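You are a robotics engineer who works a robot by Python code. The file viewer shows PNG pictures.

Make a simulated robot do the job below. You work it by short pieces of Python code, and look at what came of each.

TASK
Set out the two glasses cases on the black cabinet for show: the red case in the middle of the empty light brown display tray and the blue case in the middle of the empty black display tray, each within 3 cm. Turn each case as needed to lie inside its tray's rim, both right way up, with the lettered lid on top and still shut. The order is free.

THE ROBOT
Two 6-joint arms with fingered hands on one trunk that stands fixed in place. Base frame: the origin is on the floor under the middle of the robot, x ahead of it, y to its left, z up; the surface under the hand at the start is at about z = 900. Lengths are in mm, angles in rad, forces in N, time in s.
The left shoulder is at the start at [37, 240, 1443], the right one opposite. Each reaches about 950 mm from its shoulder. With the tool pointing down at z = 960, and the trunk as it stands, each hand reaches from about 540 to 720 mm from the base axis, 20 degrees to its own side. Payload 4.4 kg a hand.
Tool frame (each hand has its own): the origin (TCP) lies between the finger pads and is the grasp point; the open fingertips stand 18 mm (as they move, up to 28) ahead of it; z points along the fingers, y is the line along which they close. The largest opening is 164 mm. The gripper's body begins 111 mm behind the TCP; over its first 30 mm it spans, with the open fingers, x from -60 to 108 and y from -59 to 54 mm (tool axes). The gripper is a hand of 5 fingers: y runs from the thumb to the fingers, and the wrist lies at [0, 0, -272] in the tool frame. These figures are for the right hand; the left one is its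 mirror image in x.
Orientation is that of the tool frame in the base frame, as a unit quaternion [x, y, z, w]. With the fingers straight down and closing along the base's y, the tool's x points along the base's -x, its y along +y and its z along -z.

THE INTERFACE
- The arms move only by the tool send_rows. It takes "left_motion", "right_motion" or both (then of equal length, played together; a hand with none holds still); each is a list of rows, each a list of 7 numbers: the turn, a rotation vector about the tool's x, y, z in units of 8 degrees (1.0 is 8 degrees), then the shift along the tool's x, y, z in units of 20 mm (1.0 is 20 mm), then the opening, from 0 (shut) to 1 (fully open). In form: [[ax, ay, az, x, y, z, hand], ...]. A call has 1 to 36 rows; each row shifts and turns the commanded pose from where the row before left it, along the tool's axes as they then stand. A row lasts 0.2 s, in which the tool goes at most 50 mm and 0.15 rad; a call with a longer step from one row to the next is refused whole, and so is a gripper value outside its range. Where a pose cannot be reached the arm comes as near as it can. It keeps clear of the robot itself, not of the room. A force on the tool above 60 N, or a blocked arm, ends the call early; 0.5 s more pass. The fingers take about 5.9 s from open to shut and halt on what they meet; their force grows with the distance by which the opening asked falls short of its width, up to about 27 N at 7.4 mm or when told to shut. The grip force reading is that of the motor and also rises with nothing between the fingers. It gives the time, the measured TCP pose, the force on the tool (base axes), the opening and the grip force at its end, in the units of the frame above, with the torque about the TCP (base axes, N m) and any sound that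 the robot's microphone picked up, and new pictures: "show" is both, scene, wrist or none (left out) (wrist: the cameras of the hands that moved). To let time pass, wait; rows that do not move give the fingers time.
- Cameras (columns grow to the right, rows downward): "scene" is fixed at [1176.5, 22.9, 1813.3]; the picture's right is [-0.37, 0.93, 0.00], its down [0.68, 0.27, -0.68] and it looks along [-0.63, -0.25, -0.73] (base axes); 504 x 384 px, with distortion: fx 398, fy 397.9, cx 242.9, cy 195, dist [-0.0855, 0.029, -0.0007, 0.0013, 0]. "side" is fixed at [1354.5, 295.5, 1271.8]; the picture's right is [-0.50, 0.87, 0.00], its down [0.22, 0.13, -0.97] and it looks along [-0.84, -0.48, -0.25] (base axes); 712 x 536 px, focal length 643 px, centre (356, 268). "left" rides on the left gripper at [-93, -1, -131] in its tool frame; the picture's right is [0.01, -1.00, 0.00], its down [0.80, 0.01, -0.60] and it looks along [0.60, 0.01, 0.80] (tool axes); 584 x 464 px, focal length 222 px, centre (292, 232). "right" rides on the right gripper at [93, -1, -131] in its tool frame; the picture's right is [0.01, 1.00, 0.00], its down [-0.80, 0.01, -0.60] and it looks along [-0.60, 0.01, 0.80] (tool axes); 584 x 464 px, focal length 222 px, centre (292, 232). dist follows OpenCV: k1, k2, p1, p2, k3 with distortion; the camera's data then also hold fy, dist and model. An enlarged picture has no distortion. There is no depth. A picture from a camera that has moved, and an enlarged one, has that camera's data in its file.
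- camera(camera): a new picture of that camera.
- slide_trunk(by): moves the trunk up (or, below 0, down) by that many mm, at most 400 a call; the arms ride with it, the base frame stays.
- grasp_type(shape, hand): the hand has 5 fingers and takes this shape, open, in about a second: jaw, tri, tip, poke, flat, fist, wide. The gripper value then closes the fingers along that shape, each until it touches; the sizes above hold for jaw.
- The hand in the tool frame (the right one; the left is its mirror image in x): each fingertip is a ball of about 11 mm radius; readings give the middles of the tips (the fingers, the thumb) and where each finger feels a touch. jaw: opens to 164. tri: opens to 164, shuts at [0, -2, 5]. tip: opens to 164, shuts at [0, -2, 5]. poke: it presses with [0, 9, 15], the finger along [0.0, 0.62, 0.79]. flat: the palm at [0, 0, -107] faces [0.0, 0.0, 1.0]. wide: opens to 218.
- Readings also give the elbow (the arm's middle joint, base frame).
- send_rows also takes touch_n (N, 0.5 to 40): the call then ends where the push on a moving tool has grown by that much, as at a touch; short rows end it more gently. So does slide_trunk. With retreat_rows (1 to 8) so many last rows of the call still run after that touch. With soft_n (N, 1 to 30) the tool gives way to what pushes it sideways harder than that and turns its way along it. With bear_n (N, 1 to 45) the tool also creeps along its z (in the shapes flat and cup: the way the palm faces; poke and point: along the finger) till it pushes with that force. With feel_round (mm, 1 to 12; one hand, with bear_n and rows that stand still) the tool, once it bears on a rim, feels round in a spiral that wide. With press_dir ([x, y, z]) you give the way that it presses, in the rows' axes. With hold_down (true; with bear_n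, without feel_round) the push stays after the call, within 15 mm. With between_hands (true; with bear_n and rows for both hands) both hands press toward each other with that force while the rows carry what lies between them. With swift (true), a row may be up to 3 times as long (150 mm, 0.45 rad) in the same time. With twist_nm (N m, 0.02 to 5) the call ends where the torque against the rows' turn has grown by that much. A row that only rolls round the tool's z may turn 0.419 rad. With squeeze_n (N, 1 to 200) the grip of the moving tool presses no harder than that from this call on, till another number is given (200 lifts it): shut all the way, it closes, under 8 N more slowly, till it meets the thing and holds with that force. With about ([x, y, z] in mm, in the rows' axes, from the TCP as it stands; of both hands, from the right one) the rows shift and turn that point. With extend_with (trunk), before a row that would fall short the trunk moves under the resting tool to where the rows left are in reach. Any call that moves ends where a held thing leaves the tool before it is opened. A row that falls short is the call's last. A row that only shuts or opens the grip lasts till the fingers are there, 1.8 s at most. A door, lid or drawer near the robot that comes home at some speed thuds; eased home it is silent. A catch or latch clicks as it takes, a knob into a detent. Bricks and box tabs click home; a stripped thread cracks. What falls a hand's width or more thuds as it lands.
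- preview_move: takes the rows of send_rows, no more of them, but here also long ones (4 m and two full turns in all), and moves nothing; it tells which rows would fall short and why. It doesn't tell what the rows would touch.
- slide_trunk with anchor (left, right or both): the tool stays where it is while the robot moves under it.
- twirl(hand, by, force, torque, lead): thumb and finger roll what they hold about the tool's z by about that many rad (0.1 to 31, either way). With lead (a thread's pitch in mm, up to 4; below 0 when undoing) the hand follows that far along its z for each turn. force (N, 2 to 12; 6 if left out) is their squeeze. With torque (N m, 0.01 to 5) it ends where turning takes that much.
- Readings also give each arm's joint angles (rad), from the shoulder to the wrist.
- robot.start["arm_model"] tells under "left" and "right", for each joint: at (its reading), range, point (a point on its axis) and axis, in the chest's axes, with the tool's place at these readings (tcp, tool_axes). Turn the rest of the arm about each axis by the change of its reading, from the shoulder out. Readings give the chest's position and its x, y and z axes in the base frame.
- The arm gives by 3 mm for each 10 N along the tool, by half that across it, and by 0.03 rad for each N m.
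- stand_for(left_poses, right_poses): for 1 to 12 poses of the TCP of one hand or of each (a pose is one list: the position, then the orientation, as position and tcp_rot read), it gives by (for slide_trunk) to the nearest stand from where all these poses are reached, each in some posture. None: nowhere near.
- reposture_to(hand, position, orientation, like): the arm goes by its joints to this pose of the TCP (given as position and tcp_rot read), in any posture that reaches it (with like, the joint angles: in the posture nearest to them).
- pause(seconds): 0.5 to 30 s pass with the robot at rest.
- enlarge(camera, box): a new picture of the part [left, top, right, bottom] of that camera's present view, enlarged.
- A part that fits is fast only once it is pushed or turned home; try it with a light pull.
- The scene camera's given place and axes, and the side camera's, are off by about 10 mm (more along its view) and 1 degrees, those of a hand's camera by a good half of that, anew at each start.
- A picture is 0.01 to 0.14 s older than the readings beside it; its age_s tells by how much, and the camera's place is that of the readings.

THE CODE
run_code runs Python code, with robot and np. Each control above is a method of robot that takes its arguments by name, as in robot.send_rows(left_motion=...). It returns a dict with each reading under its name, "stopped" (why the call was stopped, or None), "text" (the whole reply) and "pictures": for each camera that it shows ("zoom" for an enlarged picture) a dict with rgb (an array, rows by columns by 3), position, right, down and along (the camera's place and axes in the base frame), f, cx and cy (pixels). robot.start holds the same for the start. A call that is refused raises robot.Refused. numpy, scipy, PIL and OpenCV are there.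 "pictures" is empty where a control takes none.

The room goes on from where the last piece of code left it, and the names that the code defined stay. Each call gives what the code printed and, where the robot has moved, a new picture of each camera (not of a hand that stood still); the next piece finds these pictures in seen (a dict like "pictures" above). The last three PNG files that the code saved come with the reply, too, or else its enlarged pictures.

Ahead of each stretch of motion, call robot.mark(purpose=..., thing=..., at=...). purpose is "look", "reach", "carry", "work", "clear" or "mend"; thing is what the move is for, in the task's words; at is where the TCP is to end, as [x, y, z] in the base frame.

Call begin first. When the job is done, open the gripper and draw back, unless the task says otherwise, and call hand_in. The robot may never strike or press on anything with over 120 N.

Request:
begin()

```text
The code runs in /workdir/runs/start0.
t: 0.0
left_position: [653.4, 241.2, 1031.2]
left_tcp_rot: [0.001, 1.0, 0.001, -0.001]
left_wrist_force: [0.7, -0.2, -0.1]
left_wrist_torque: [-0.01, 0.01, 0.0]
left_width: 163.8
left_grasp_force: 0.0
left_shape: jaw
left_fingertips: [[-43.2, 93.2, 6.5], [-14.2, 92.8, 5.6], [14.2, 93.4, 5.5], [43.5, 93.2, 6.2], [-0.4, -97.4, 3.2]]
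left_joint angles: [0.873, 0.236, 0.0, 1.019, 0.271, -1.862, 1.703]
left_elbow: [326.5, 280.0, 1242.2]
right_position: [384.2, -532.7, 1127.0]
right_tcp_rot: [0.0, 1.0, 0.001, -0.002]
right_wrist_force: [-0.4, 0.5, 0.2]
right_wrist_torque: [-0.01, 0.01, 0.0]
right_width: 164.1
right_grasp_force: 0.0
right_shape: jaw
right_fingertips: [[43.3, 92.7, 7.4], [13.2, 92.1, 6.9], [-14.1, 93.2, 6.5], [-43.5, 92.8, 7.1], [0.3, -96.2, 4.5]]
right_joint angles: [0.016, 1.445, 0.0, 1.855, -1.688, 1.618, 1.859]
right_elbow: [54.9, -594.8, 1392.3]
trunk travel left (down, up): [-687.0, 55.0]
chest position: [8.3, -4.2, 1433.5]
chest axes: [[1.0, 0.0002, -0.0067], [-0.0002, 1.0, 0.0024], [0.0067, -0.0024, 1.0]]
at 0 s; pictures: scene, right, left, side
```

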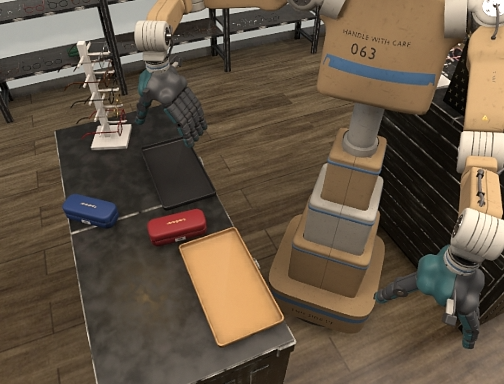

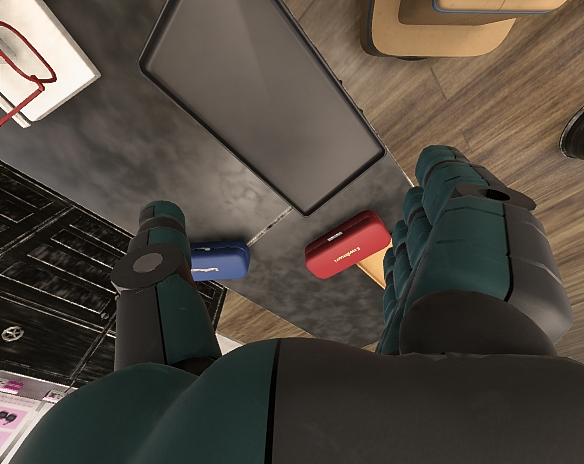

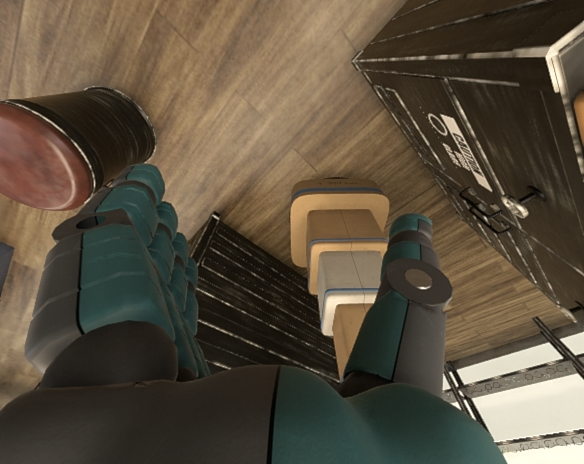

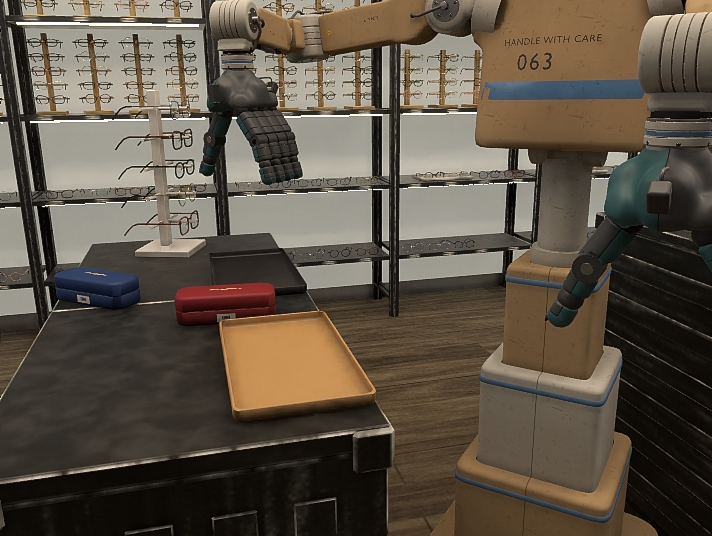

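```python
from PIL import Image
import pickle
S=robot.start
print(S.keys())
for k,v in S['pictures'].items():
    print(k,{a:b for a,b in v.items() if a!='rgb'})
print(S['arm_model'])
z1=robot.enlarge(camera='scene',box=[50,170,230,270])
z2=robot.enlarge(camera='side',box=[40,240,300,345])
z3=robot.enlarge(camera='right',box=[170,180,410,310])
for z in (z1,z2,z3):
    print({a:b for a,b in z['pictures']['zoom'].items() if a!='rgb'}, z['pictures']['zoom']['rgb'].shape)
```

```text
dict_keys(['stopped', 'text', 't', 'left_position', 'left_tcp_rot', 'left_wrist_force', 'left_wrist_torque', 'left_width', 'left_grasp_force', 'left_shape', 'left_fingertips', 'left_joint angles', 'left_elbow', 'right_position', 'right_tcp_rot', 'right_wrist_force', 'right_wrist_torque', 'right_width', 'right_grasp_force', 'right_shape', 'right_fingertips', 'right_joint angles', 'right_elbow', 'trunk travel left (down, up)', 'chest position', 'chest axes', 'pictures', 'arm_model'])
scene {'position': array([1176.5,   22.9, 1813.3]), 'right': array([-0.3739,  0.9275,  0.    ]), 'down': array([ 0.68  ,  0.2741, -0.6801]), 'along': array([-0.6308, -0.2543, -0.7331]), 'f': 398.0, 'cx': 242.9, 'cy': 195.0, 'fy': 397.9, 'dist': array([-0.0855,  0.029 , -0.0007,  0.0013,  0.    ]), 'model': 'radial', 'age_s': 0.042}
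right {'position': array([ 289. , -533.7, 1258.7]), 'right': array([-0.0128,  0.9999,  0.0029]), 'down': array([0.8021, 0.0086, 0.5971]), 'along': array([ 0.597 ,  0.01  , -0.8021]), 'f': 222.4, 'cx': 292.0, 'cy': 232.0, 'age_s': 0.014}
left {'position': array([ 745.6,  240.3, 1163.3]), 'right': array([-0.0111, -0.9999, -0.0015]), 'down': array([-0.7999,  0.0079,  0.6   ]), 'along': array([-0.6   ,  0.0077, -0.8   ]), 'f': 222.4, 'cx': 292.0, 'cy': 232.0, 'age_s': 0.031}
side {'position': array([1354.5,  295.5, 1271.8]), 'right': array([-0.4971,  0.8677,  0.    ]), 'down': array([ 0.2207,  0.1264, -0.9671]), 'along': array([-0.8391, -0.4808, -0.2543]), 'f': 642.9, 'cx': 356.0, 'cy': 268.0, 'age_s': 0.016}
{'left': {'at': [0.87284, 0.2351, 0.0, 1.02014, 0.2707, -1.86262, 1.70362], 'range': [[-1.15192, 2.96706], [-0.40143, 2.56563], [0.0, 0.0], [0.03491, 2.51327], [-2.86234, 2.86234], [-2.00713, 2.00713], [-3.00197, 3.00197]], 'point': [[11.4, 173.9, 0.7], [27.7, 243.6, 7.9], [109.2, 257.0, -58.7], [319.0, 281.3, -191.3], [427.7, 275.1, -188.4], [637.7, 247.2, -122.0], [638.3, 247.0, -177.0]], 'axis': [[0.0018, -0.956, -0.2932], [0.6383, -0.2247, 0.7363], [0.0, 0.0, 0.0], [-0.0481, -0.9662, -0.2531], [-0.9459, 0.1255, -0.2991], [-0.1322, -0.9912, 0.0022], [-0.0116, 0.0038, 0.9999]], 'slides': [False, False, False, False, False, False, False], 'tcp': [640.8, 246.2, -394.0], 'tool_axes': [[-0.9999, -0.0004, -0.0116], [-0.0003, 1.0, -0.0038], [0.0116, -0.0038, -0.9999]]}, 'right': {'at': [0.01641, 1.44496, 0.0, 1.85581, -1.68826, 1.61844, 1.85808], 'range': [[-1.15192, 2.96706], [-0.40143, 2.56563], [0.0, 0.0], [0.03491, 2.51327], [-2.86234, 2.86234], [-2.00713, 2.00713], [-3.00197, 3.00197]], 'point': [[11.4, -167.0, 1.5], [11.8, -239.0, 1.7], [12.6, -344.2, -11.3], [45.3, -589.7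, -41.2], [154.1, -589.4, -38.8], [366.6, -526.4, -26.5], [367.1, -526.6, -81.5]], 'axis': [[-0.0018, -0.9546, 0.2978], [-0.9998, -0.0049, -0.0217], [0.0, 0.0, 0.0], [-0.0209, -0.1233, 0.9922], [0.9573, 0.2837, 0.0554], [-0.2838, 0.9589, -0.0049], [0.0089, -0.0025, -1.0]], 'slides': [False, False, False, False, False, False, False], 'tcp': [369.0, -527.1, -298.5], 'tool_axes': [[-1.0, -0.0006, -0.0089], [-0.0006, 1.0, -0.0025], [0.0089, -0.0025, -1.0]]}}
{'position': array([1176.5,   22.9, 1813.3]), 'right': array([-0.3739,  0.9275,  0.    ]), 'down': array([ 0.68  ,  0.2741, -0.6801]), 'along': array([-0.6308, -0.2543, -0.7331]), 'f': 1085.7, 'cx': 539.1, 'cy': 121.1, 'age_s': 0.042} (383, 504, 3)
{'position': array([1354.5,  295.5, 1271.8]), 'right': array([-0.4971,  0.8677,  0.    ]), 'down': array([ 0.2207,  0.1264, -0.9671]), 'along': array([-0.8391, -0.4808, -0.2543]), 'f': 1760.5, 'cx': 865.4, 'cy': 200.9, 'age_s': 0.016} (536, 712, 3)
{'position': array([ 289. , -533.7, 1258.7]), 'right': array([-0.0128,  0.9999,  0.0029]), 'down': array([0.8021, 0.0086, 0.5971]), 'along': array([ 0.597 ,  0.01  , -0.8021]), 'f': 541.3, 'cx': 296.9, 'cy': 200.4, 'age_s': 0.014} (464, 584, 3)
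at 0 s; pictures: 002_zoom.png, 003_zoom.png, 004_zoom.png
```

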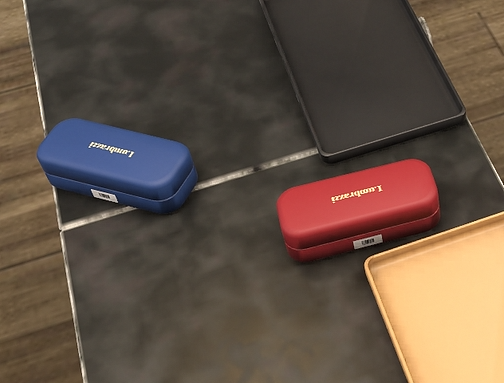

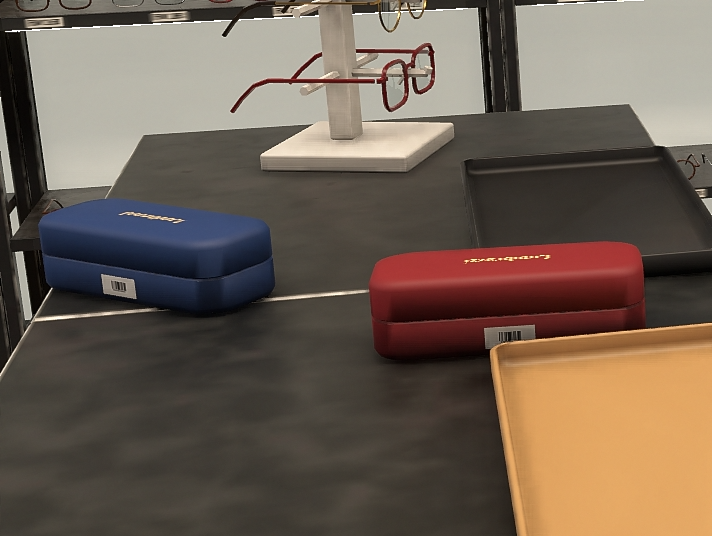

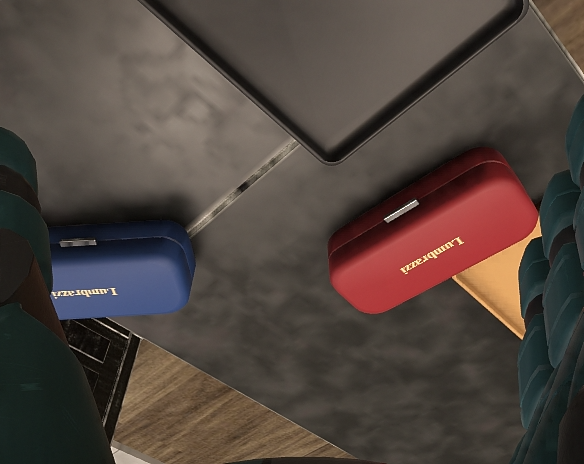

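```python
import cv2
from scipy.spatial.transform import Rotation as R
Z={}
def zoom(name,cam,box):
    z=robot.enlarge(camera=cam,box=box)['pictures']['zoom']; Z[name]=z
    Image.fromarray(z['rgb']).save(name+'.png'); return z
Z['s0']=z1['pictures']['zoom'];Z['d0']=z2['pictures']['zoom'];Z['r0']=z3['pictures']['zoom']
def ray(c,u,v):
    x=(u-c['cx'])/c['f']; y=(v-c['cy'])/c.get('fy',c['f'])
    if 'dist' in c and c['dist'] is not None:
        K=np.array([[c['f'],0,c['cx']],[0,c['fy'],c['cy']],[0,0,1]])
        x,y=cv2.undistortPoints(np.array([[[u,v]]],float),K,np.array(c['dist']))[0,0]
    d=x*np.array(c['right'])+y*np.array(c['down'])+np.array(c['along'])
    return np.array(c['position'],float),d/np.linalg.norm(d)
def onz(c,u,v,z):
    o,d=ray(c,u,v); return o+d*(z-o[2])/d[2]
def tri(*obs):
    A=np.zeros((3,3));b=np.zeros(3);rs=[ray(*o) for o in obs]
    for o,d in rs:
        M=np.eye(3)-np.outer(d,d);A+=M;b+=M@o
    p=np.linalg.solve(A,b)
    return p,[round(float(np.linalg.norm(np.cross(p-o,d))),1) for o,d in rs]
def proj(c,p):
    q=np.array(p,float)-c['position']; x=q@c['right']/(q@c['along']); y=q@c['down']/(q@c['along'])
    if 'dist' in c:
        k1,k2,p1,p2,k3=c['dist'];r2=x*x+y*y;s=1+k1*r2+k2*r2*r2
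        x,y=x*s+2*p1*x*y+p2*(r2+2*x*x),y*s+p1*(r2+2*y*y)+2*p2*x*y
    return np.array([c['cx']+c['f']*x,c['cy']+c.get('fy',c['f'])*y])
zoom('s1','scene',[160,215,310,355])
zoom('s2','scene',[120,125,240,216])
zoom('d1','side',[190,240,410,430])
```

```text
at 0 s; pictures: s1.png, s2.png, d1.png
```

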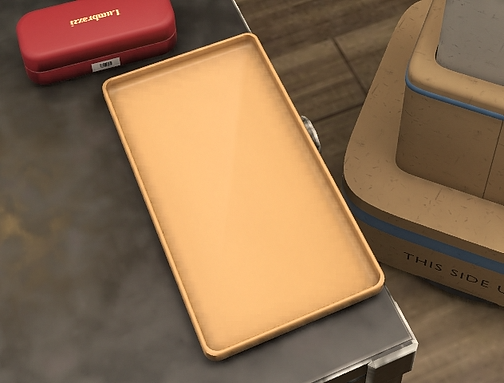

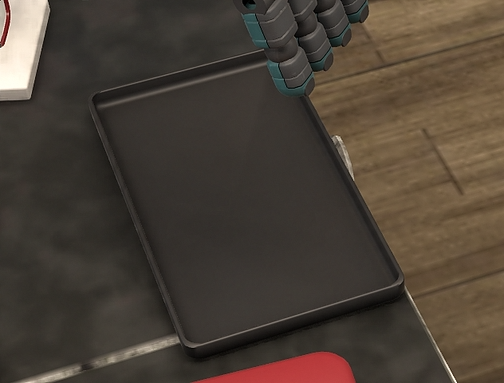

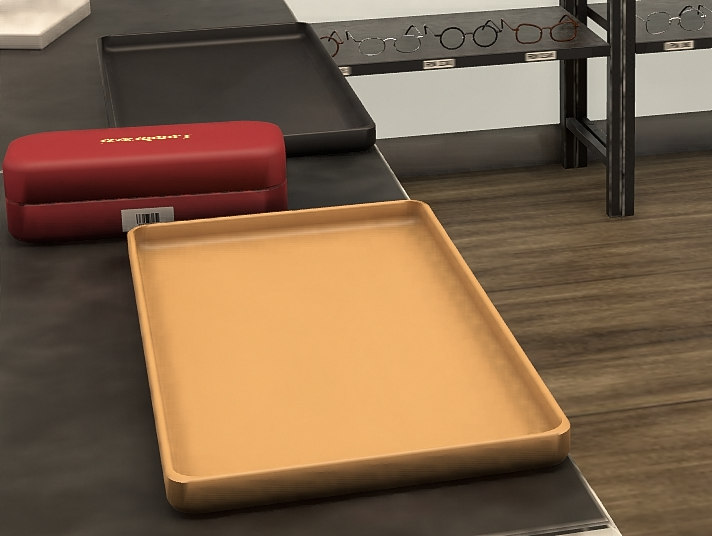

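```python
zoom('r1','right',[120,0,410,230])
zoom('s3','scene',[40,30,200,160])
zoom('d2','side',[80,80,320,300])
```

```text
at 0 s; pictures: r1.png, s3.png, d2.png
```

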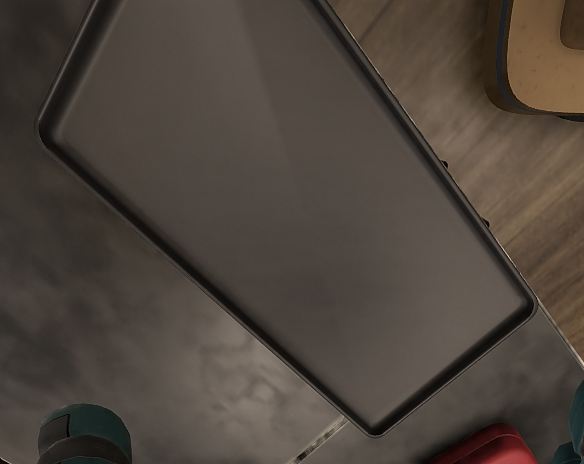

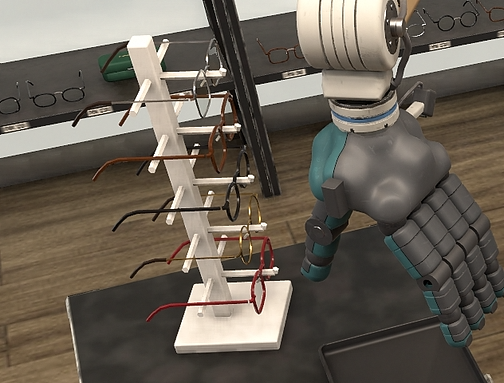

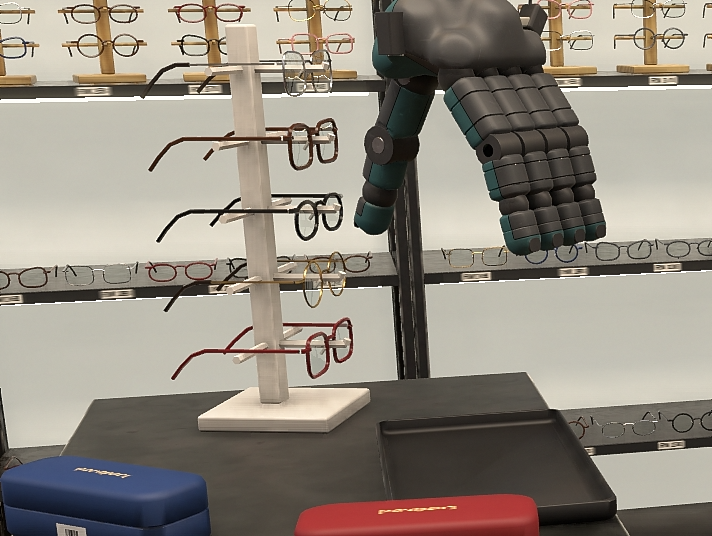

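```python
P=S['pictures'];Z['s']=P['scene'];Z['d']=P['side'];Z['r']=P['right']
obs={'A':[('s2',91,95),('d1',99,38),('r1',39,128)],
'B':[('s2',188,349),('r1',374,436)],
'C':[('s2',403,283),('d1',374,126),('r1',537,306)],
'E':[('s1',104,80),('d1',129,229)],'F':[('s1',251,35),('d1',421,201)],'G':[('s1',384,285),('d1',569,427)],'H':[('s1',211,357),('d1',174,481)],
'red':[('s0',357,193),('d0',507,259),('r0',432,256)],
'blue':[('s0',112,150),('d0',152,217),('r0',85,293)],
'st1':[('s3',175,346),('d2',198,417)],'st2':[('s3',279,343),('d2',329,420)],'st3':[('s3',292,281),('d2',369,389)],
'sttop':[('s3',140,39),('d2',240,25)],
'thumb':[('s3',313,270),('d2',371,221)],'index':[('s3',455,334),('d2',522,239)]}
for k,o in obs.items():
    p,e=tri(*[(Z[n],u,v) for n,u,v in o]);print(k,p.round(0),e)
for h in ('left','right'):
    Rm=R.from_quat(S[h+'_tcp_rot']); 
    for t in S[h+'_fingertips']:
        p=np.array(S[h+'_position'])+Rm.apply(t); print(h,p.round(0),proj(Z['s'],p).round(0),proj(Z['d'],p).round(0),proj(Z['s3'],p).round(0),proj(Z['d2'],p).round(0),proj(Z['r'],p).round(0))
zoom('s4','scene',[360,250,504,360])
zoom('d3','side',[520,230,660,340])
```

```text
A [ 296. -711.  919.] [24.3, 18.4, 9.8]
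B [ 525. -502.  890.] [0.7, 0.7]
C [ 397. -377.  914.] [20.3, 22.8, 9.9]
E [ 649. -364.  938.] [10.2, 10.2]
F [ 543. -245.  942.] [13.0, 13.0]
G [753. -34. 941.] [10.3, 10.3]
H [ 864. -150.  937.] [9.4, 9.4]
red [ 577. -416.  950.] [15.8, 18.5, 8.4]
blue [ 617. -692.  950.] [20.6, 18.4, 9.3]
st1 [ 407. -829.  945.] [15.8, 15.8]
st2 [ 355. -717.  945.] [15.7, 15.7]
st3 [ 250. -767.  948.] [15.7, 15.7]
sttop [ 329. -815. 1289.] [12.8, 12.8]
thumb [ 427. -584. 1137.] [13.9, 13.9]
index [ 463. -407. 1136.] [13.4, 13.4]
left [ 697.  334. 1025.] [468. 337.] [745. 374.] [1265.  895.] [1684.  717.] [728. 331.]
left [ 668.  334. 1026.] [468. 324.] [744. 363.] [1265.  858.] [1682.  688.] [747. 323.]
left [ 639.  335. 1026.] [469. 313.] [745. 353.] [1266.  824.] [1684.  665.] [766. 314.]
left [ 610.  334. 1025.] [469. 301.] [744. 344.] [1266.  791.] [1682.  643.] [787. 304.]
left [ 654.  144. 1028.] [381. 290.] [549. 323.] [1004.  753.] [1206.  593.] [657. 319.]
right [ 341. -440. 1120.] [203. 118.] [287. 180.] [495. 264.] [567. 244.] [436. 169.]
right [ 371. -441. 1120.] [198. 124.] [277. 182.] [482. 280.] [543. 248.] [419. 210.]
right [ 398. -439. 1121.] [194. 129.] [269. 183.] [470. 296.] [523. 251.] [408. 240.]
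right [ 428. -440. 1120.] [189. 136.] [259. 185.] [457. 313.] [499. 256.] [396. 265.]
right [ 384. -629. 1122.] [139. 112.] [198. 176.] [314. 244.] [350. 233.] [162. 224.]
at 0 s; pictures: s4.png, d3.png
```

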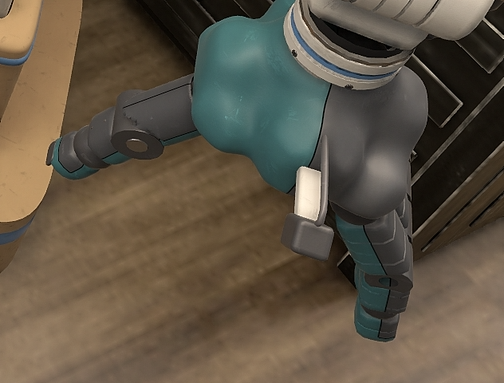

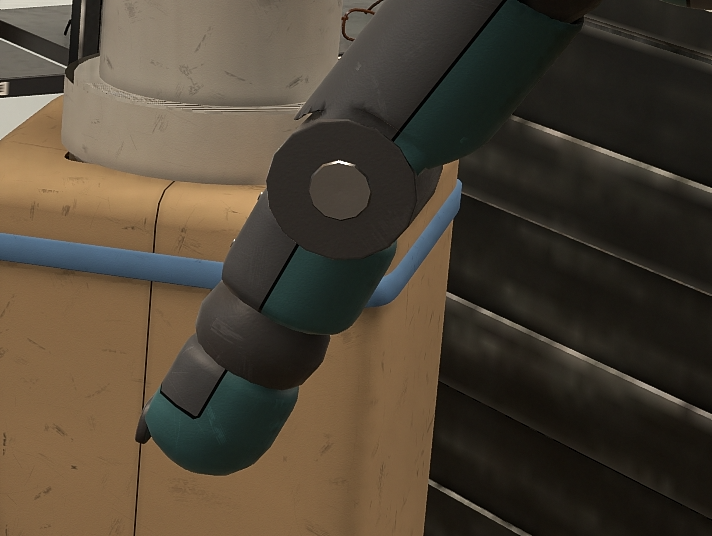

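```python
from scipy.optimize import least_squares
def tipw(S,h,i): return np.array(S[h+'_position'])+R.from_quat(S[h+'_tcp_rot']).apply(S[h+'_fingertips'][i])
known=[(tipw(S,'right',4),[('s3',313,269),('d2',371,220)]),
(tipw(S,'right',3),[('s3',455,334),('d2',522,239)]),
(tipw(S,'right',0),[('d2',590,227)]),
(tipw(S,'left',4),[('s4',68,162),('d3',205,420)]),
(tipw(S,'left',0),[('s4',374,322)])]
obs.pop('thumb');obs.pop('index')
obs['st2'].append(('r',101,75))
def camof(n): return {'s':0,'d':1,'r':2}[n[0]]
def corr(c,x):
    c=dict(c);M=np.array([c['right'],c['down'],c['along']]).T
    c['position']=np.array(c['position'])+M@x[:3]
    M2=M@R.from_rotvec(x[3:]).as_matrix()
    c['right'],c['down'],c['along']=M2.T
    return c
groups=[['A','B','C'],['E','F','G','H'],['st1','st2','st3'],['red','blue']]
def bundle():
    global CX,PT
    names=list(obs)
    x0=np.r_[np.zeros(18),np.concatenate([tri(*[(Z[n],u,v) for n,u,v in obs[k]])[0] for k in names])]
    def res(x,verbose=False):
        cx=x[:18].reshape(3,6);pt=dict(zip(names,x[18:].reshape(-1,3)));r=[]
        for i,(sp,sr) in enumerate([(8,.014),(8,.014),(4,.007)]):
            r+=list(cx[i,:3]/(sp*np.array([1,1,1.5])))+list(cx[i,3:]/sr)
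        for k,p,o,sg in [(k,pt[k],obs[k],1.5) for k in names]+[('kn',p,o,2.5) for p,o in known]:
            for n,u,v in o:
                c=corr(Z[n],cx[camof(n)]);d=np.linalg.norm(p-c['position'])
                e=(proj(c,p)-[u,v])*d/c['f'];r+=list(e/sg)
                if verbose and np.linalg.norm(e)>2.5: print(k,n,e.round(1))
        for g in groups:
            zs=np.array([pt[k][2] for k in g]);r+=list((zs-zs.mean())/1.)
        return np.array(r)
    s=least_squares(res,x0,x_scale='jac');res(s.x,True)
    CX=s.x[:18].reshape(3,6);PT=dict(zip(names,s.x[18:].reshape(-1,3)))
    print(CX.round(3))
    for k in names: print(k,PT[k].round(1))
np.set_printoptions(suppress=True)
bundle()
def C(n): return corr(Z[n],CX[camof(n)])
```

```text
kn s3 [1.2 2.4]
kn d2 [-2.3  1. ]
kn d2 [-2.6  0.3]
kn s4 [ 1.7 -2.2]
[[-0.82  -7.688 -4.599  0.012  0.002  0.003]
 [-2.485  0.178  1.122 -0.011 -0.012  0.007]
 [-0.069  4.819 -1.718  0.001  0.004 -0.005]]
A [ 292.5 -722.8  915.9]
B [ 514.4 -502.6  915.3]
C [ 394.1 -384.3  915.8]
E [ 623.3 -392.8  917.6]
F [ 508.5 -271.6  918. ]
G [729.5 -50.5 918.4]
H [ 847.7 -168.6  918.1]
red [ 574.  -423.2  952.7]
blue [ 617.7 -698.2  952.8]
st1 [ 358.2 -894.   915.8]
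st2 [ 304.8 -775.5  915.6]
st3 [ 187.9 -832.7  915.8]
sttop [ 274.2 -879.7 1278.3]
at 0 s; pictures: none, as the robot has not moved
```

```python
def rect(c,z,x0=150,x1=950,y0=-950,y1=0,s=1.):
    xs=np.arange(x1,x0,-1/s);ys=np.arange(y1,y0,-1/s)
    Y,X=np.meshgrid(ys,xs)
    q=np.stack([X,Y,np.full_like(X,z)],-1)-c['position']
    zz=q@c['along'];x=q@c['right']/zz;y=q@c['down']/zz
    if 'dist' in c:
        k1,k2,p1,p2,k3=c['dist'];r2=x*x+y*y;s_=1+k1*r2+k2*r2*r2
        x,y=x*s_+2*p1*x*y+p2*(r2+2*x*x),y*s_+p1*(r2+2*y*y)+2*p2*x*y
    return cv2.remap(c['rgb'],(c['cx']+c['f']*x).astype('f4'),(c['cy']+c['f']*y).astype('f4'),cv2.INTER_CUBIC)
Image.fromarray(rect(C('s'),917)).save('top.png')
zoom('s5','scene',[135,195,220,260]);zoom('s6','scene',[50,180,135,245])
def mask(rgb,col):
    a=cv2.GaussianBlur(rgb,(3,3),0).astype(float);r,g,b=a[...,0],a[...,1],a[...,2]
    m=((r>1.9*g)&(r>1.6*b)&(r>28)) if col=='red' else ((b>1.3*r)&(b>1.15*g)&(b>22))
    m=cv2.morphologyEx(m.astype('u1'),cv2.MORPH_CLOSE,np.ones((5,5)))
    m=cv2.morphologyEx(m,cv2.MORPH_OPEN,np.ones((3,3)))
    n,l,st,_=cv2.connectedComponentsWithStats(m);return (l==1+st[1:,4].argmax()).astype('u1')
def model(p):
    cx,cy,yaw,L,W,z0,H,rc,re=p;pts=[]
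    for ph in np.linspace(0,np.pi/2,5):
        ins=re*(1-np.cos(ph))
        for zz in (z0+H-re+re*np.sin(ph),z0+re-re*np.sin(ph)):
            for sx in(1,-1):
                for sy in(1,-1):
                    for t in np.linspace(0,np.pi/2,7):
                        pts.append([sx*(L/2-rc+(rc-ins)*np.cos(t)),sy*(W/2-rc+(rc-ins)*np.sin(t)),zz])
    return R.from_euler('z',yaw).apply(pts)+[cx,cy,0]
def projn(c,p):
    q=p-c['position'];zz=q@c['along'];return np.c_[c['cx']+c['f']*(q@c['right'])/zz,c['cy']+c['f']*(q@c['down'])/zz]
ang=np.linspace(0,2*np.pi,72,endpoint=False);D=np.c_[np.cos(ang),np.sin(ang)]
def fitcase(col,views,p0,sig=None):
    data=[]
    for n,sel in views:
        c=C(n);m=mask(c['rgb'],col);v,u=np.nonzero(m);h=(np.c_[u,v]@D.T).max(0)+.5
        data.append((c,h,np.ones(72,bool) if sel is None else sel))
    p0=np.array(p0,float)
    if sig is None: sig=np.array([100,100,1,30,30,3,20,10,6])
    def res(p):
        M=model(p);r=[]
        for c,h,sel in data:
            r+=list((((projn(c,M)@D.T).max(0)-h)*np.linalg.norm(M.mean(0)-c['position'])/c['f'])[sel])
        return np.r_[r,(p-p0)/sig]
    s=least_squares(res,p0,loss='soft_l1')
    ims=[]
    for c,h,sel in data:
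        im=c['rgb'].copy();hull=cv2.convexHull(projn(c,model(s.x)).round().astype('i4'));cv2.polylines(im,[hull],True,(0,255,0),1);ims.append(cv2.resize(im,(500,380)))
    Image.fromarray(np.hstack(ims)).save(col+'fit.png')
    print(col,s.x.round(2),np.degrees(s.x[2]),np.sqrt(np.mean(s.fun**2)));return s.x
pr=fitcase('red',[('s5',None),('d0',None),('r0',None)],[574,-423,2.1,155,65,900,52,20,10])
pb=fitcase('blue',[('s6',None),('d0',None),('r0',D[:,0]>0.2)],[618,-698,1.6,155,65,900,52,20,10])
```

```text
red [ 574.09 -423.75    2.29  165.25   70.87  904.49   45.81   21.51    5.17] 130.97799304100198 0.7975231205628348
blue [ 617.05 -699.38    1.66  164.15   69.48  903.21   47.56   21.65    4.71] 94.84040814430956 0.530936005254435
at 0 s; pictures: s6.png, redfit.png, bluefit.png
```

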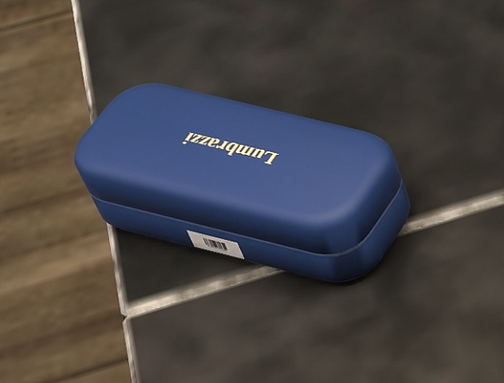

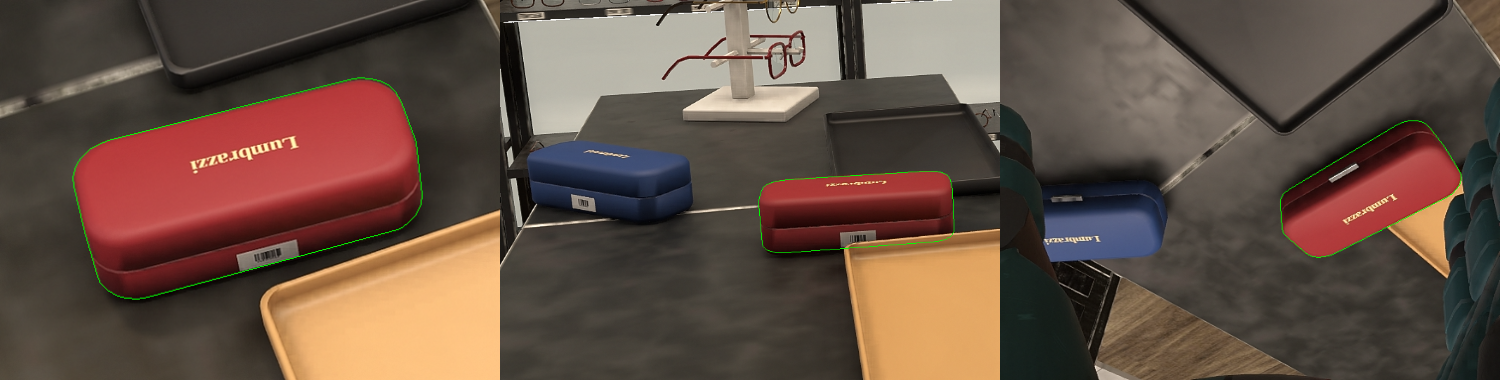

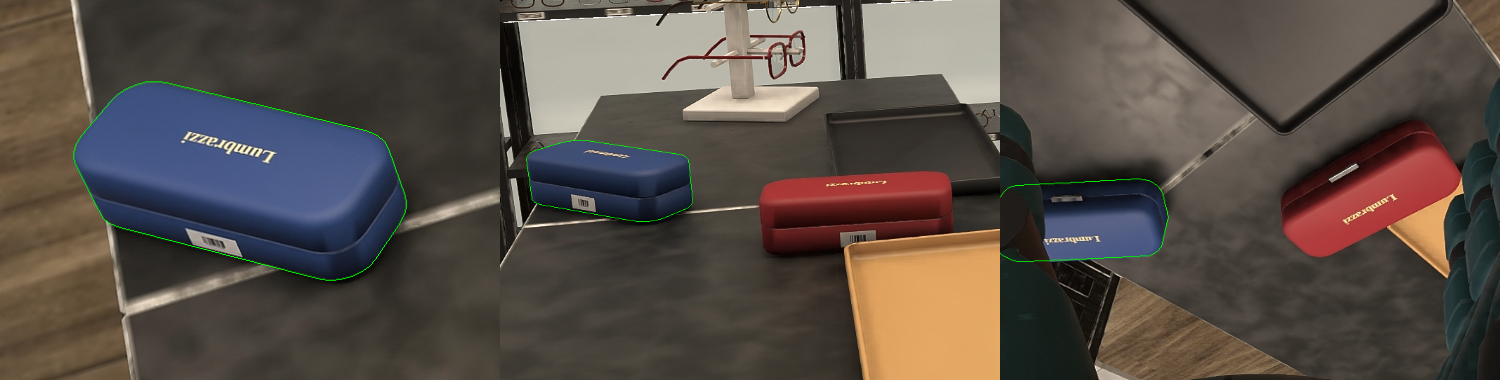

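View /workdir/runs/start0/top.png

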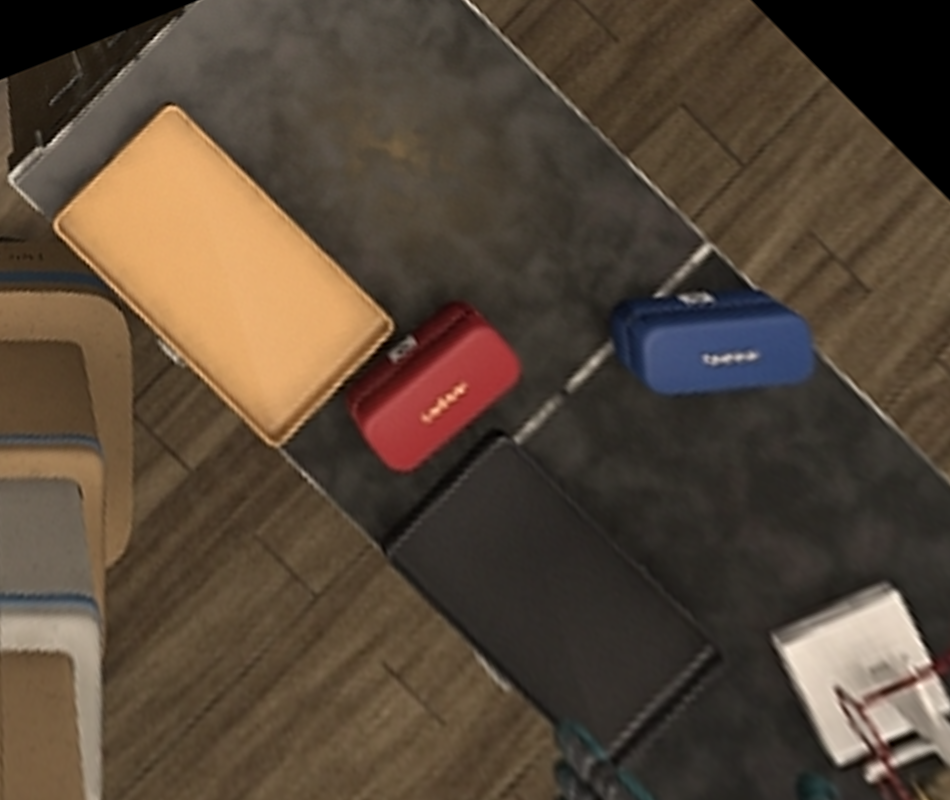

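```python
def Rdown(yaw,tilt=0,tdir=0):
    # yaw: heading of tool y (deg); tilt: fingers lean toward heading tdir
    t=np.radians(yaw);y=np.array([np.cos(t),np.sin(t),0]);z=np.array([0,0,-1.]);M=R.from_matrix(np.c_[np.cross(y,z),y,z])
    d=np.radians(tdir);ax=np.cross(z,[np.cos(d),np.sin(d),0])
    return R.from_rotvec(ax*np.radians(tilt))*M
def pose(p,Rm): return [float(a) for a in list(p)+list(Rm.as_quat())]
for nm,p,Rm in [('red221',[590,-443,937],Rdown(221)),('red41',[574,-424,940],Rdown(41)),('brown',[677,-221,940],Rdown(135)),('black',[343,-553,940],Rdown(135)),
   ('blue',[617,-699,937],Rdown(185)),('blue10',[615,-679,937],Rdown(185,10,-37)),('blue15',[615,-679,937],Rdown(185,15,-37)),('blue20',[615,-679,937],Rdown(185,20,-37))]:
    print(nm,robot.stand_for(right_poses=[pose(p,Rm)])['text'])
AM=S['arm_model']['right']
def fk(q,chest=None,axes=None):
    chest=np.array(S['chest position'] if chest is None else chest);A=np.array(S['chest axes'] if axes is None else axes).T
    Rm=np.eye(3);t=np.zeros(3);pts=[]
    for i in range(7):
        p=np.array(AM['point'][i]);a=np.array(AM['axis'][i]);pts.append(chest+A@(Rm@p+t))
        Ri=R.from_rotvec(a*(q[i]-AM['at'][i])).as_matrix();t=t+Rm@(p-Ri@p);Rm=Rm@Ri
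    return chest+A@(Rm@AM['tcp']+t),R.from_matrix(A@Rm@np.array(AM['tool_axes']).T),np.array(pts)
print(fk(S['right_joint angles']))
idx=[0,1,3,4,5,6];rg=np.array(AM['range'])[idx]
def ik(p,Rm,dz=0,q0=None):
    q0=np.array(S['right_joint angles'] if q0 is None else q0);ch=np.array(S['chest position'])+[0,0,dz]
    def f(x):
        q=np.zeros(7);q[idx]=x;a,b,_=fk(q,ch);return np.r_[a-p,(b*Rm.inv()).as_rotvec()*500]
    s=least_squares(f,np.clip(q0[idx],rg[:,0]+1e-3,rg[:,1]-1e-3),bounds=(rg[:,0],rg[:,1]));q=np.zeros(7);q[idx]=s.x
    return q,np.linalg.norm(s.fun),fk(q,ch)[2]
for dz in (0,-100,-200,-250):
    for tl in (0,5,10,15,20):
        q,e,pts=ik(np.array([615,-679,937]),Rdown(185,tl,-37),dz);print(dz,tl,q.round(2),round(e,1),pts[3].round(0))
```

```text
red221 by: -100.0
red41 by: -100.0
brown by: None
black by: 0.0
blue by: None
blue10 by: None
blue15 by: None
blue20 by: -300.0
(array([ 375.36214995, -530.71933541, 1131.10313276]), Rotation.from_matrix(array([[-0.99999735,  0.00103471,  0.00205596],
                            [ 0.00103522,  0.99999943,  0.00024687],
                            [-0.0020557 ,  0.00024899, -0.99999786]])), array([[  19.74345   , -171.20132   , 1434.52282   ],
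       [  20.15047579, -243.2017697 , 1434.54719027],
       [  20.86642152, -348.37102996, 1421.29328967],
       [  53.37328765, -593.7979227 , 1390.58212104],
       [ 162.19036651, -593.58256052, 1392.20019779],
       [ 374.82380848, -530.7659811 , 1403.1209737 ],
       [ 374.94732059, -530.81502114, 1348.11710502]]))
0 0 [ 0.92  0.77  0.    0.18 -2.57  1.26 -0.68] 70.8 [ 306. -444. 1332.]
0 5 [ 0.91  0.77  0.    0.18 -2.57  1.19 -0.68] 51.5 [ 305. -443. 1328.]
0 10 [ 0.9   0.76  0.    0.18 -2.57  1.1  -0.68] 32.7 [ 304. -442. 1324.]
0 15 [ 0.89  0.75  0.    0.18 -2.57  1.02 -0.67] 14.7 [ 302. -441. 1319.]
0 20 [ 0.78  0.75  0.    0.34 -2.57  1.   -0.61] 0.0 [ 281. -448. 1291.]
-100 0 [ 1.05  0.84  0.    0.18 -2.62  1.42 -0.69] 48.3 [ 316. -451. 1279.]
-100 5 [ 1.04  0.84  0.    0.18 -2.62  1.34 -0.69] 28.1 [ 316. -451. 1277.]
-100 10 [ 1.03  0.83  0.    0.18 -2.62  1.26 -0.69] 8.2 [ 315. -450. 1273.]
-100 15 [ 0.82  0.85  0.    0.55 -2.55  1.33 -0.56] 0.0 [ 277. -471. 1219.]
-100 20 [ 0.67  0.86  0.    0.79 -2.53  1.32 -0.45] 0.0 [ 244. -485. 1188.]
-200 0 [ 1.19  0.9   0.    0.18 -2.68  1.56 -0.7 ] 37.4 [ 321. -454. 1229.]
-200 5 [ 1.18  0.9   0.    0.18 -2.68  1.49 -0.7 ] 16.7 [ 321. -454. 1228.]
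-200 10 [ 1.05  0.91  0.    0.4  -2.62  1.52 -0.63] 0.0 [ 306. -467. 1193.]
-200 15 [ 0.85  0.93  0.    0.73 -2.52  1.55 -0.51] 0.0 [ 271. -490. 1147.]
-200 20 [ 0.73  0.96  0.    0.93 -2.48  1.52 -0.42] 0.0 [ 243. -503. 1123.]
-250 0 [ 1.26  0.93  0.    0.18 -2.72  1.63 -0.7 ] 36.4 [ 322. -454. 1205.]
-250 5 [ 1.26  0.93  0.    0.18 -2.72  1.56 -0.7 ] 15.6 [ 322. -454. 1204.]
-250 10 [ 1.11  0.94  0.    0.43 -2.63  1.61 -0.63] 0.0 [ 307. -470. 1163.]
-250 15 [ 0.92  0.97  0.    0.75 -2.53  1.64 -0.51] 0.0 [ 275. -493. 1119.]
-250 20 [ 0.79  1.    0.    0.94 -2.47  1.61 -0.42] 0.0 [ 249. -508. 1096.]
at 0 s; pictures: scene, side
```

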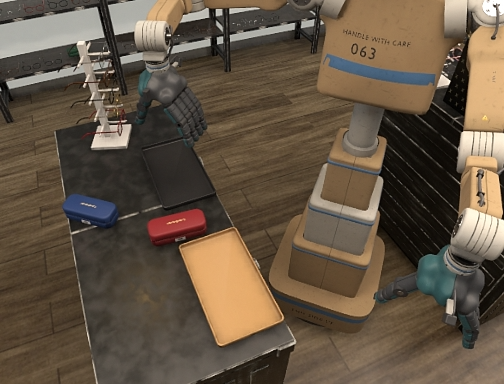

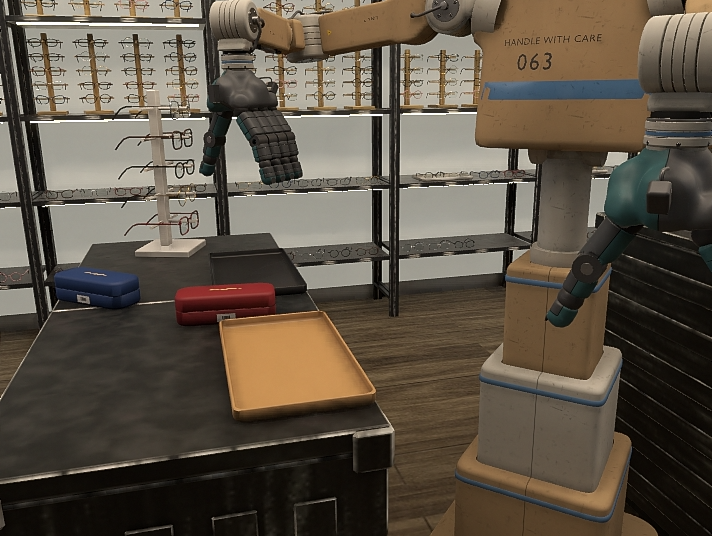

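```python
def row(p0,R0,p1,R1,g):
    return [float(a) for a in np.r_[np.degrees((R0.inv()*R1).as_rotvec())/8,R0.inv().apply(np.array(p1)-p0)/20,g]]
p0=np.array(S['right_position']);R0=R.from_quat(S['right_tcp_rot'])
def prev(p,Rm):
    rows=[row(p0,R0,p0,Rm,1),row(p0,Rm,p,Rm,1)]
    t=robot.preview_move(right_motion=rows)['text'];q,e,_=ik(np.array(p),Rm);print(p,q.round(2),round(e,1),t,'\n')
prev([677,-221,940],Rdown(135))
prev([660,-239,940],Rdown(135))
for tl in (0,5,8,10,12,15,18,20): print(tl);prev([615,-679,937],Rdown(185,tl,-37))
```

```text
[677, -221, 940] [ 1.22  0.18  0.    0.03 -2.86  1.24  0.81] 4.0 right hand would fall short: row 2 (row 2: joint 5 at its end (1 is at the shoulder); short by 316.0 mm and 0.017 rad; another posture of the arm reaches the last pose; with extend_with the robot looks for a place from which the rows are in reach)
right fingertips at the last pose, as now bent (base frame): [[576.0, -184.0, 936.0], [597.0, -164.0, 936.0], [617.0, -144.0, 936.0], [637.0, -123.0, 936.0], [740.0, -287.0, 939.0]] 

[660, -239, 940] [ 0.96  0.21  0.    0.56 -2.86  1.51  0.84] 16.7 right hand would fall short: row 2 (row 2: joint 5 at its end (1 is at the shoulder); short by 285.0 mm and 0.017 rad; another posture of the arm reaches the last pose; with extend_with the robot looks for a place from which the rows are in reach)
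right fingertips at the last pose, as now bent (base frame): [[559.0, -202.0, 935.0], [580.0, -182.0, 936.0], [600.0, -162.0, 936.0], [620.0, -141.0, 936.0], [723.0, -305.0, 939.0]] 

0
[615, -679, 937] [ 0.92  0.77  0.    0.18 -2.57  1.26 -0.68] 70.8 right hand would fall short: row 2 (row 2: the arm is stretched; short by 80.0 mm and 0.0 rad; no clear posture reaches the last pose from here; with extend_with the robot looks for a place from which the rows are in reach)
right fingertips at the last pose, as now bent (base frame): [[522.0, -729.0, 932.0], [520.0, -700.0, 932.0], [517.0, -672.0, 932.0], [514.0, -643.0, 932.0], [707.0, -669.0, 936.0]] 

5
[615, -679, 937] [ 0.91  0.77  0.    0.18 -2.57  1.19 -0.68] 51.5 right hand would fall short: row 2 (row 2: the arm is stretched; short by 56.0 mm and 0.0 rad; no clear posture reaches the last pose from here; it does with the tool turned by [-0.332, -0.401, 0.0] rad about the base axes; with extend_with the robot looks for a place from which the rows are in reach)
right fingertips at the last pose, as now bent (base frame): [[523.0, -729.0, 929.0], [520.0, -700.0, 927.0], [518.0, -672.0, 926.0], [515.0, -643.0, 924.0], [707.0, -669.0, 942.0]] 

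8
[615, -679, 937] [ 0.91  0.77  0.    0.18 -2.57  1.14 -0.68] 40.1 right hand would fall short: row 2 (row 2: the arm is stretched; short by 42.0 mm and 0.0 rad; the last pose is in reach with the trunk moved by -200.0 mm; with extend_with the robot looks for a place from which the rows are in reach)
right fingertips at the last pose, as now bent (base frame): [[523.0, -729.0, 927.0], [521.0, -701.0, 924.0], [518.0, -673.0, 922.0], [516.0, -644.0, 919.0], [706.0, -669.0, 946.0]] 

10
[615, -679, 937] [ 0.9   0.76  0.    0.18 -2.57  1.1  -0.68] 32.7 right hand would fall short: row 2 (row 2: the arm is stretched; short by 33.0 mm and 0.0 rad; the last pose is in reach with the trunk moved by -150.0 mm; with extend_with the robot looks for a place from which the rows are in reach)
right fingertips at the last pose, as now bent (base frame): [[524.0, -730.0, 926.0], [521.0, -701.0, 922.0], [519.0, -673.0, 919.0], [517.0, -644.0, 916.0], [706.0, -669.0, 948.0]] 

12
[615, -679, 937] [ 0.9   0.76  0.    0.18 -2.57  1.07 -0.68] 25.4 right hand would fall short: row 2 (row 2: the arm is stretched; short by 25.0 mm and 0.0 rad; the last pose is in reach with the trunk moved by -100.0 mm; with extend_with the robot looks for a place from which the rows are in reach)
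right fingertips at the last pose, as now bent (base frame): [[524.0, -730.0, 924.0], [522.0, -701.0, 920.0], [520.0, -674.0, 916.0], [517.0, -645.0, 912.0], [706.0, -669.0, 951.0]] 

15
[615, -679, 937] [ 0.89  0.75  0.    0.18 -2.57  1.02 -0.67] 14.7 right hand would fall short: row 2 (row 2: the arm is stretched; short by 12.0 mm and 0.0 rad; the last pose is in reach with the trunk moved by -50.0 mm; with extend_with the robot looks for a place from which the rows are in reach)
right fingertips at the last pose, as now bent (base frame): [[525.0, -730.0, 922.0], [523.0, -702.0, 917.0], [521.0, -674.0, 912.0], [519.0, -646.0, 907.0], [705.0, -668.0, 954.0]] 

18
[615, -679, 937] [ 0.88  0.75  0.    0.18 -2.57  0.96 -0.67] 4.4 every row is in reach
right fingertips at the last pose, as now bent (base frame): [[525.0, -731.0, 920.0], [524.0, -703.0, 914.0], [522.0, -675.0, 909.0], [520.0, -647.0, 903.0], [705.0, -668.0, 958.0]] 

20
[615, -679, 937] [ 0.78  0.75  0.    0.34 -2.57  1.   -0.61] 0.0 right hand would fall short: row 1 (row 1: the arm can't take that pose from this posture; short by 1.0 mm and 0.14 rad; another posture of the arm reaches the last pose; with extend_with the robot looks for a place from which the rows are in reach)
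right fingertips at the last pose, as now bent (base frame): [[526.0, -731.0, 919.0], [524.0, -703.0, 912.0], [523.0, -676.0, 906.0], [521.0, -648.0, 899.0], [704.0, -667.0, 960.0]]
at 0 s; pictures: scene, side
```

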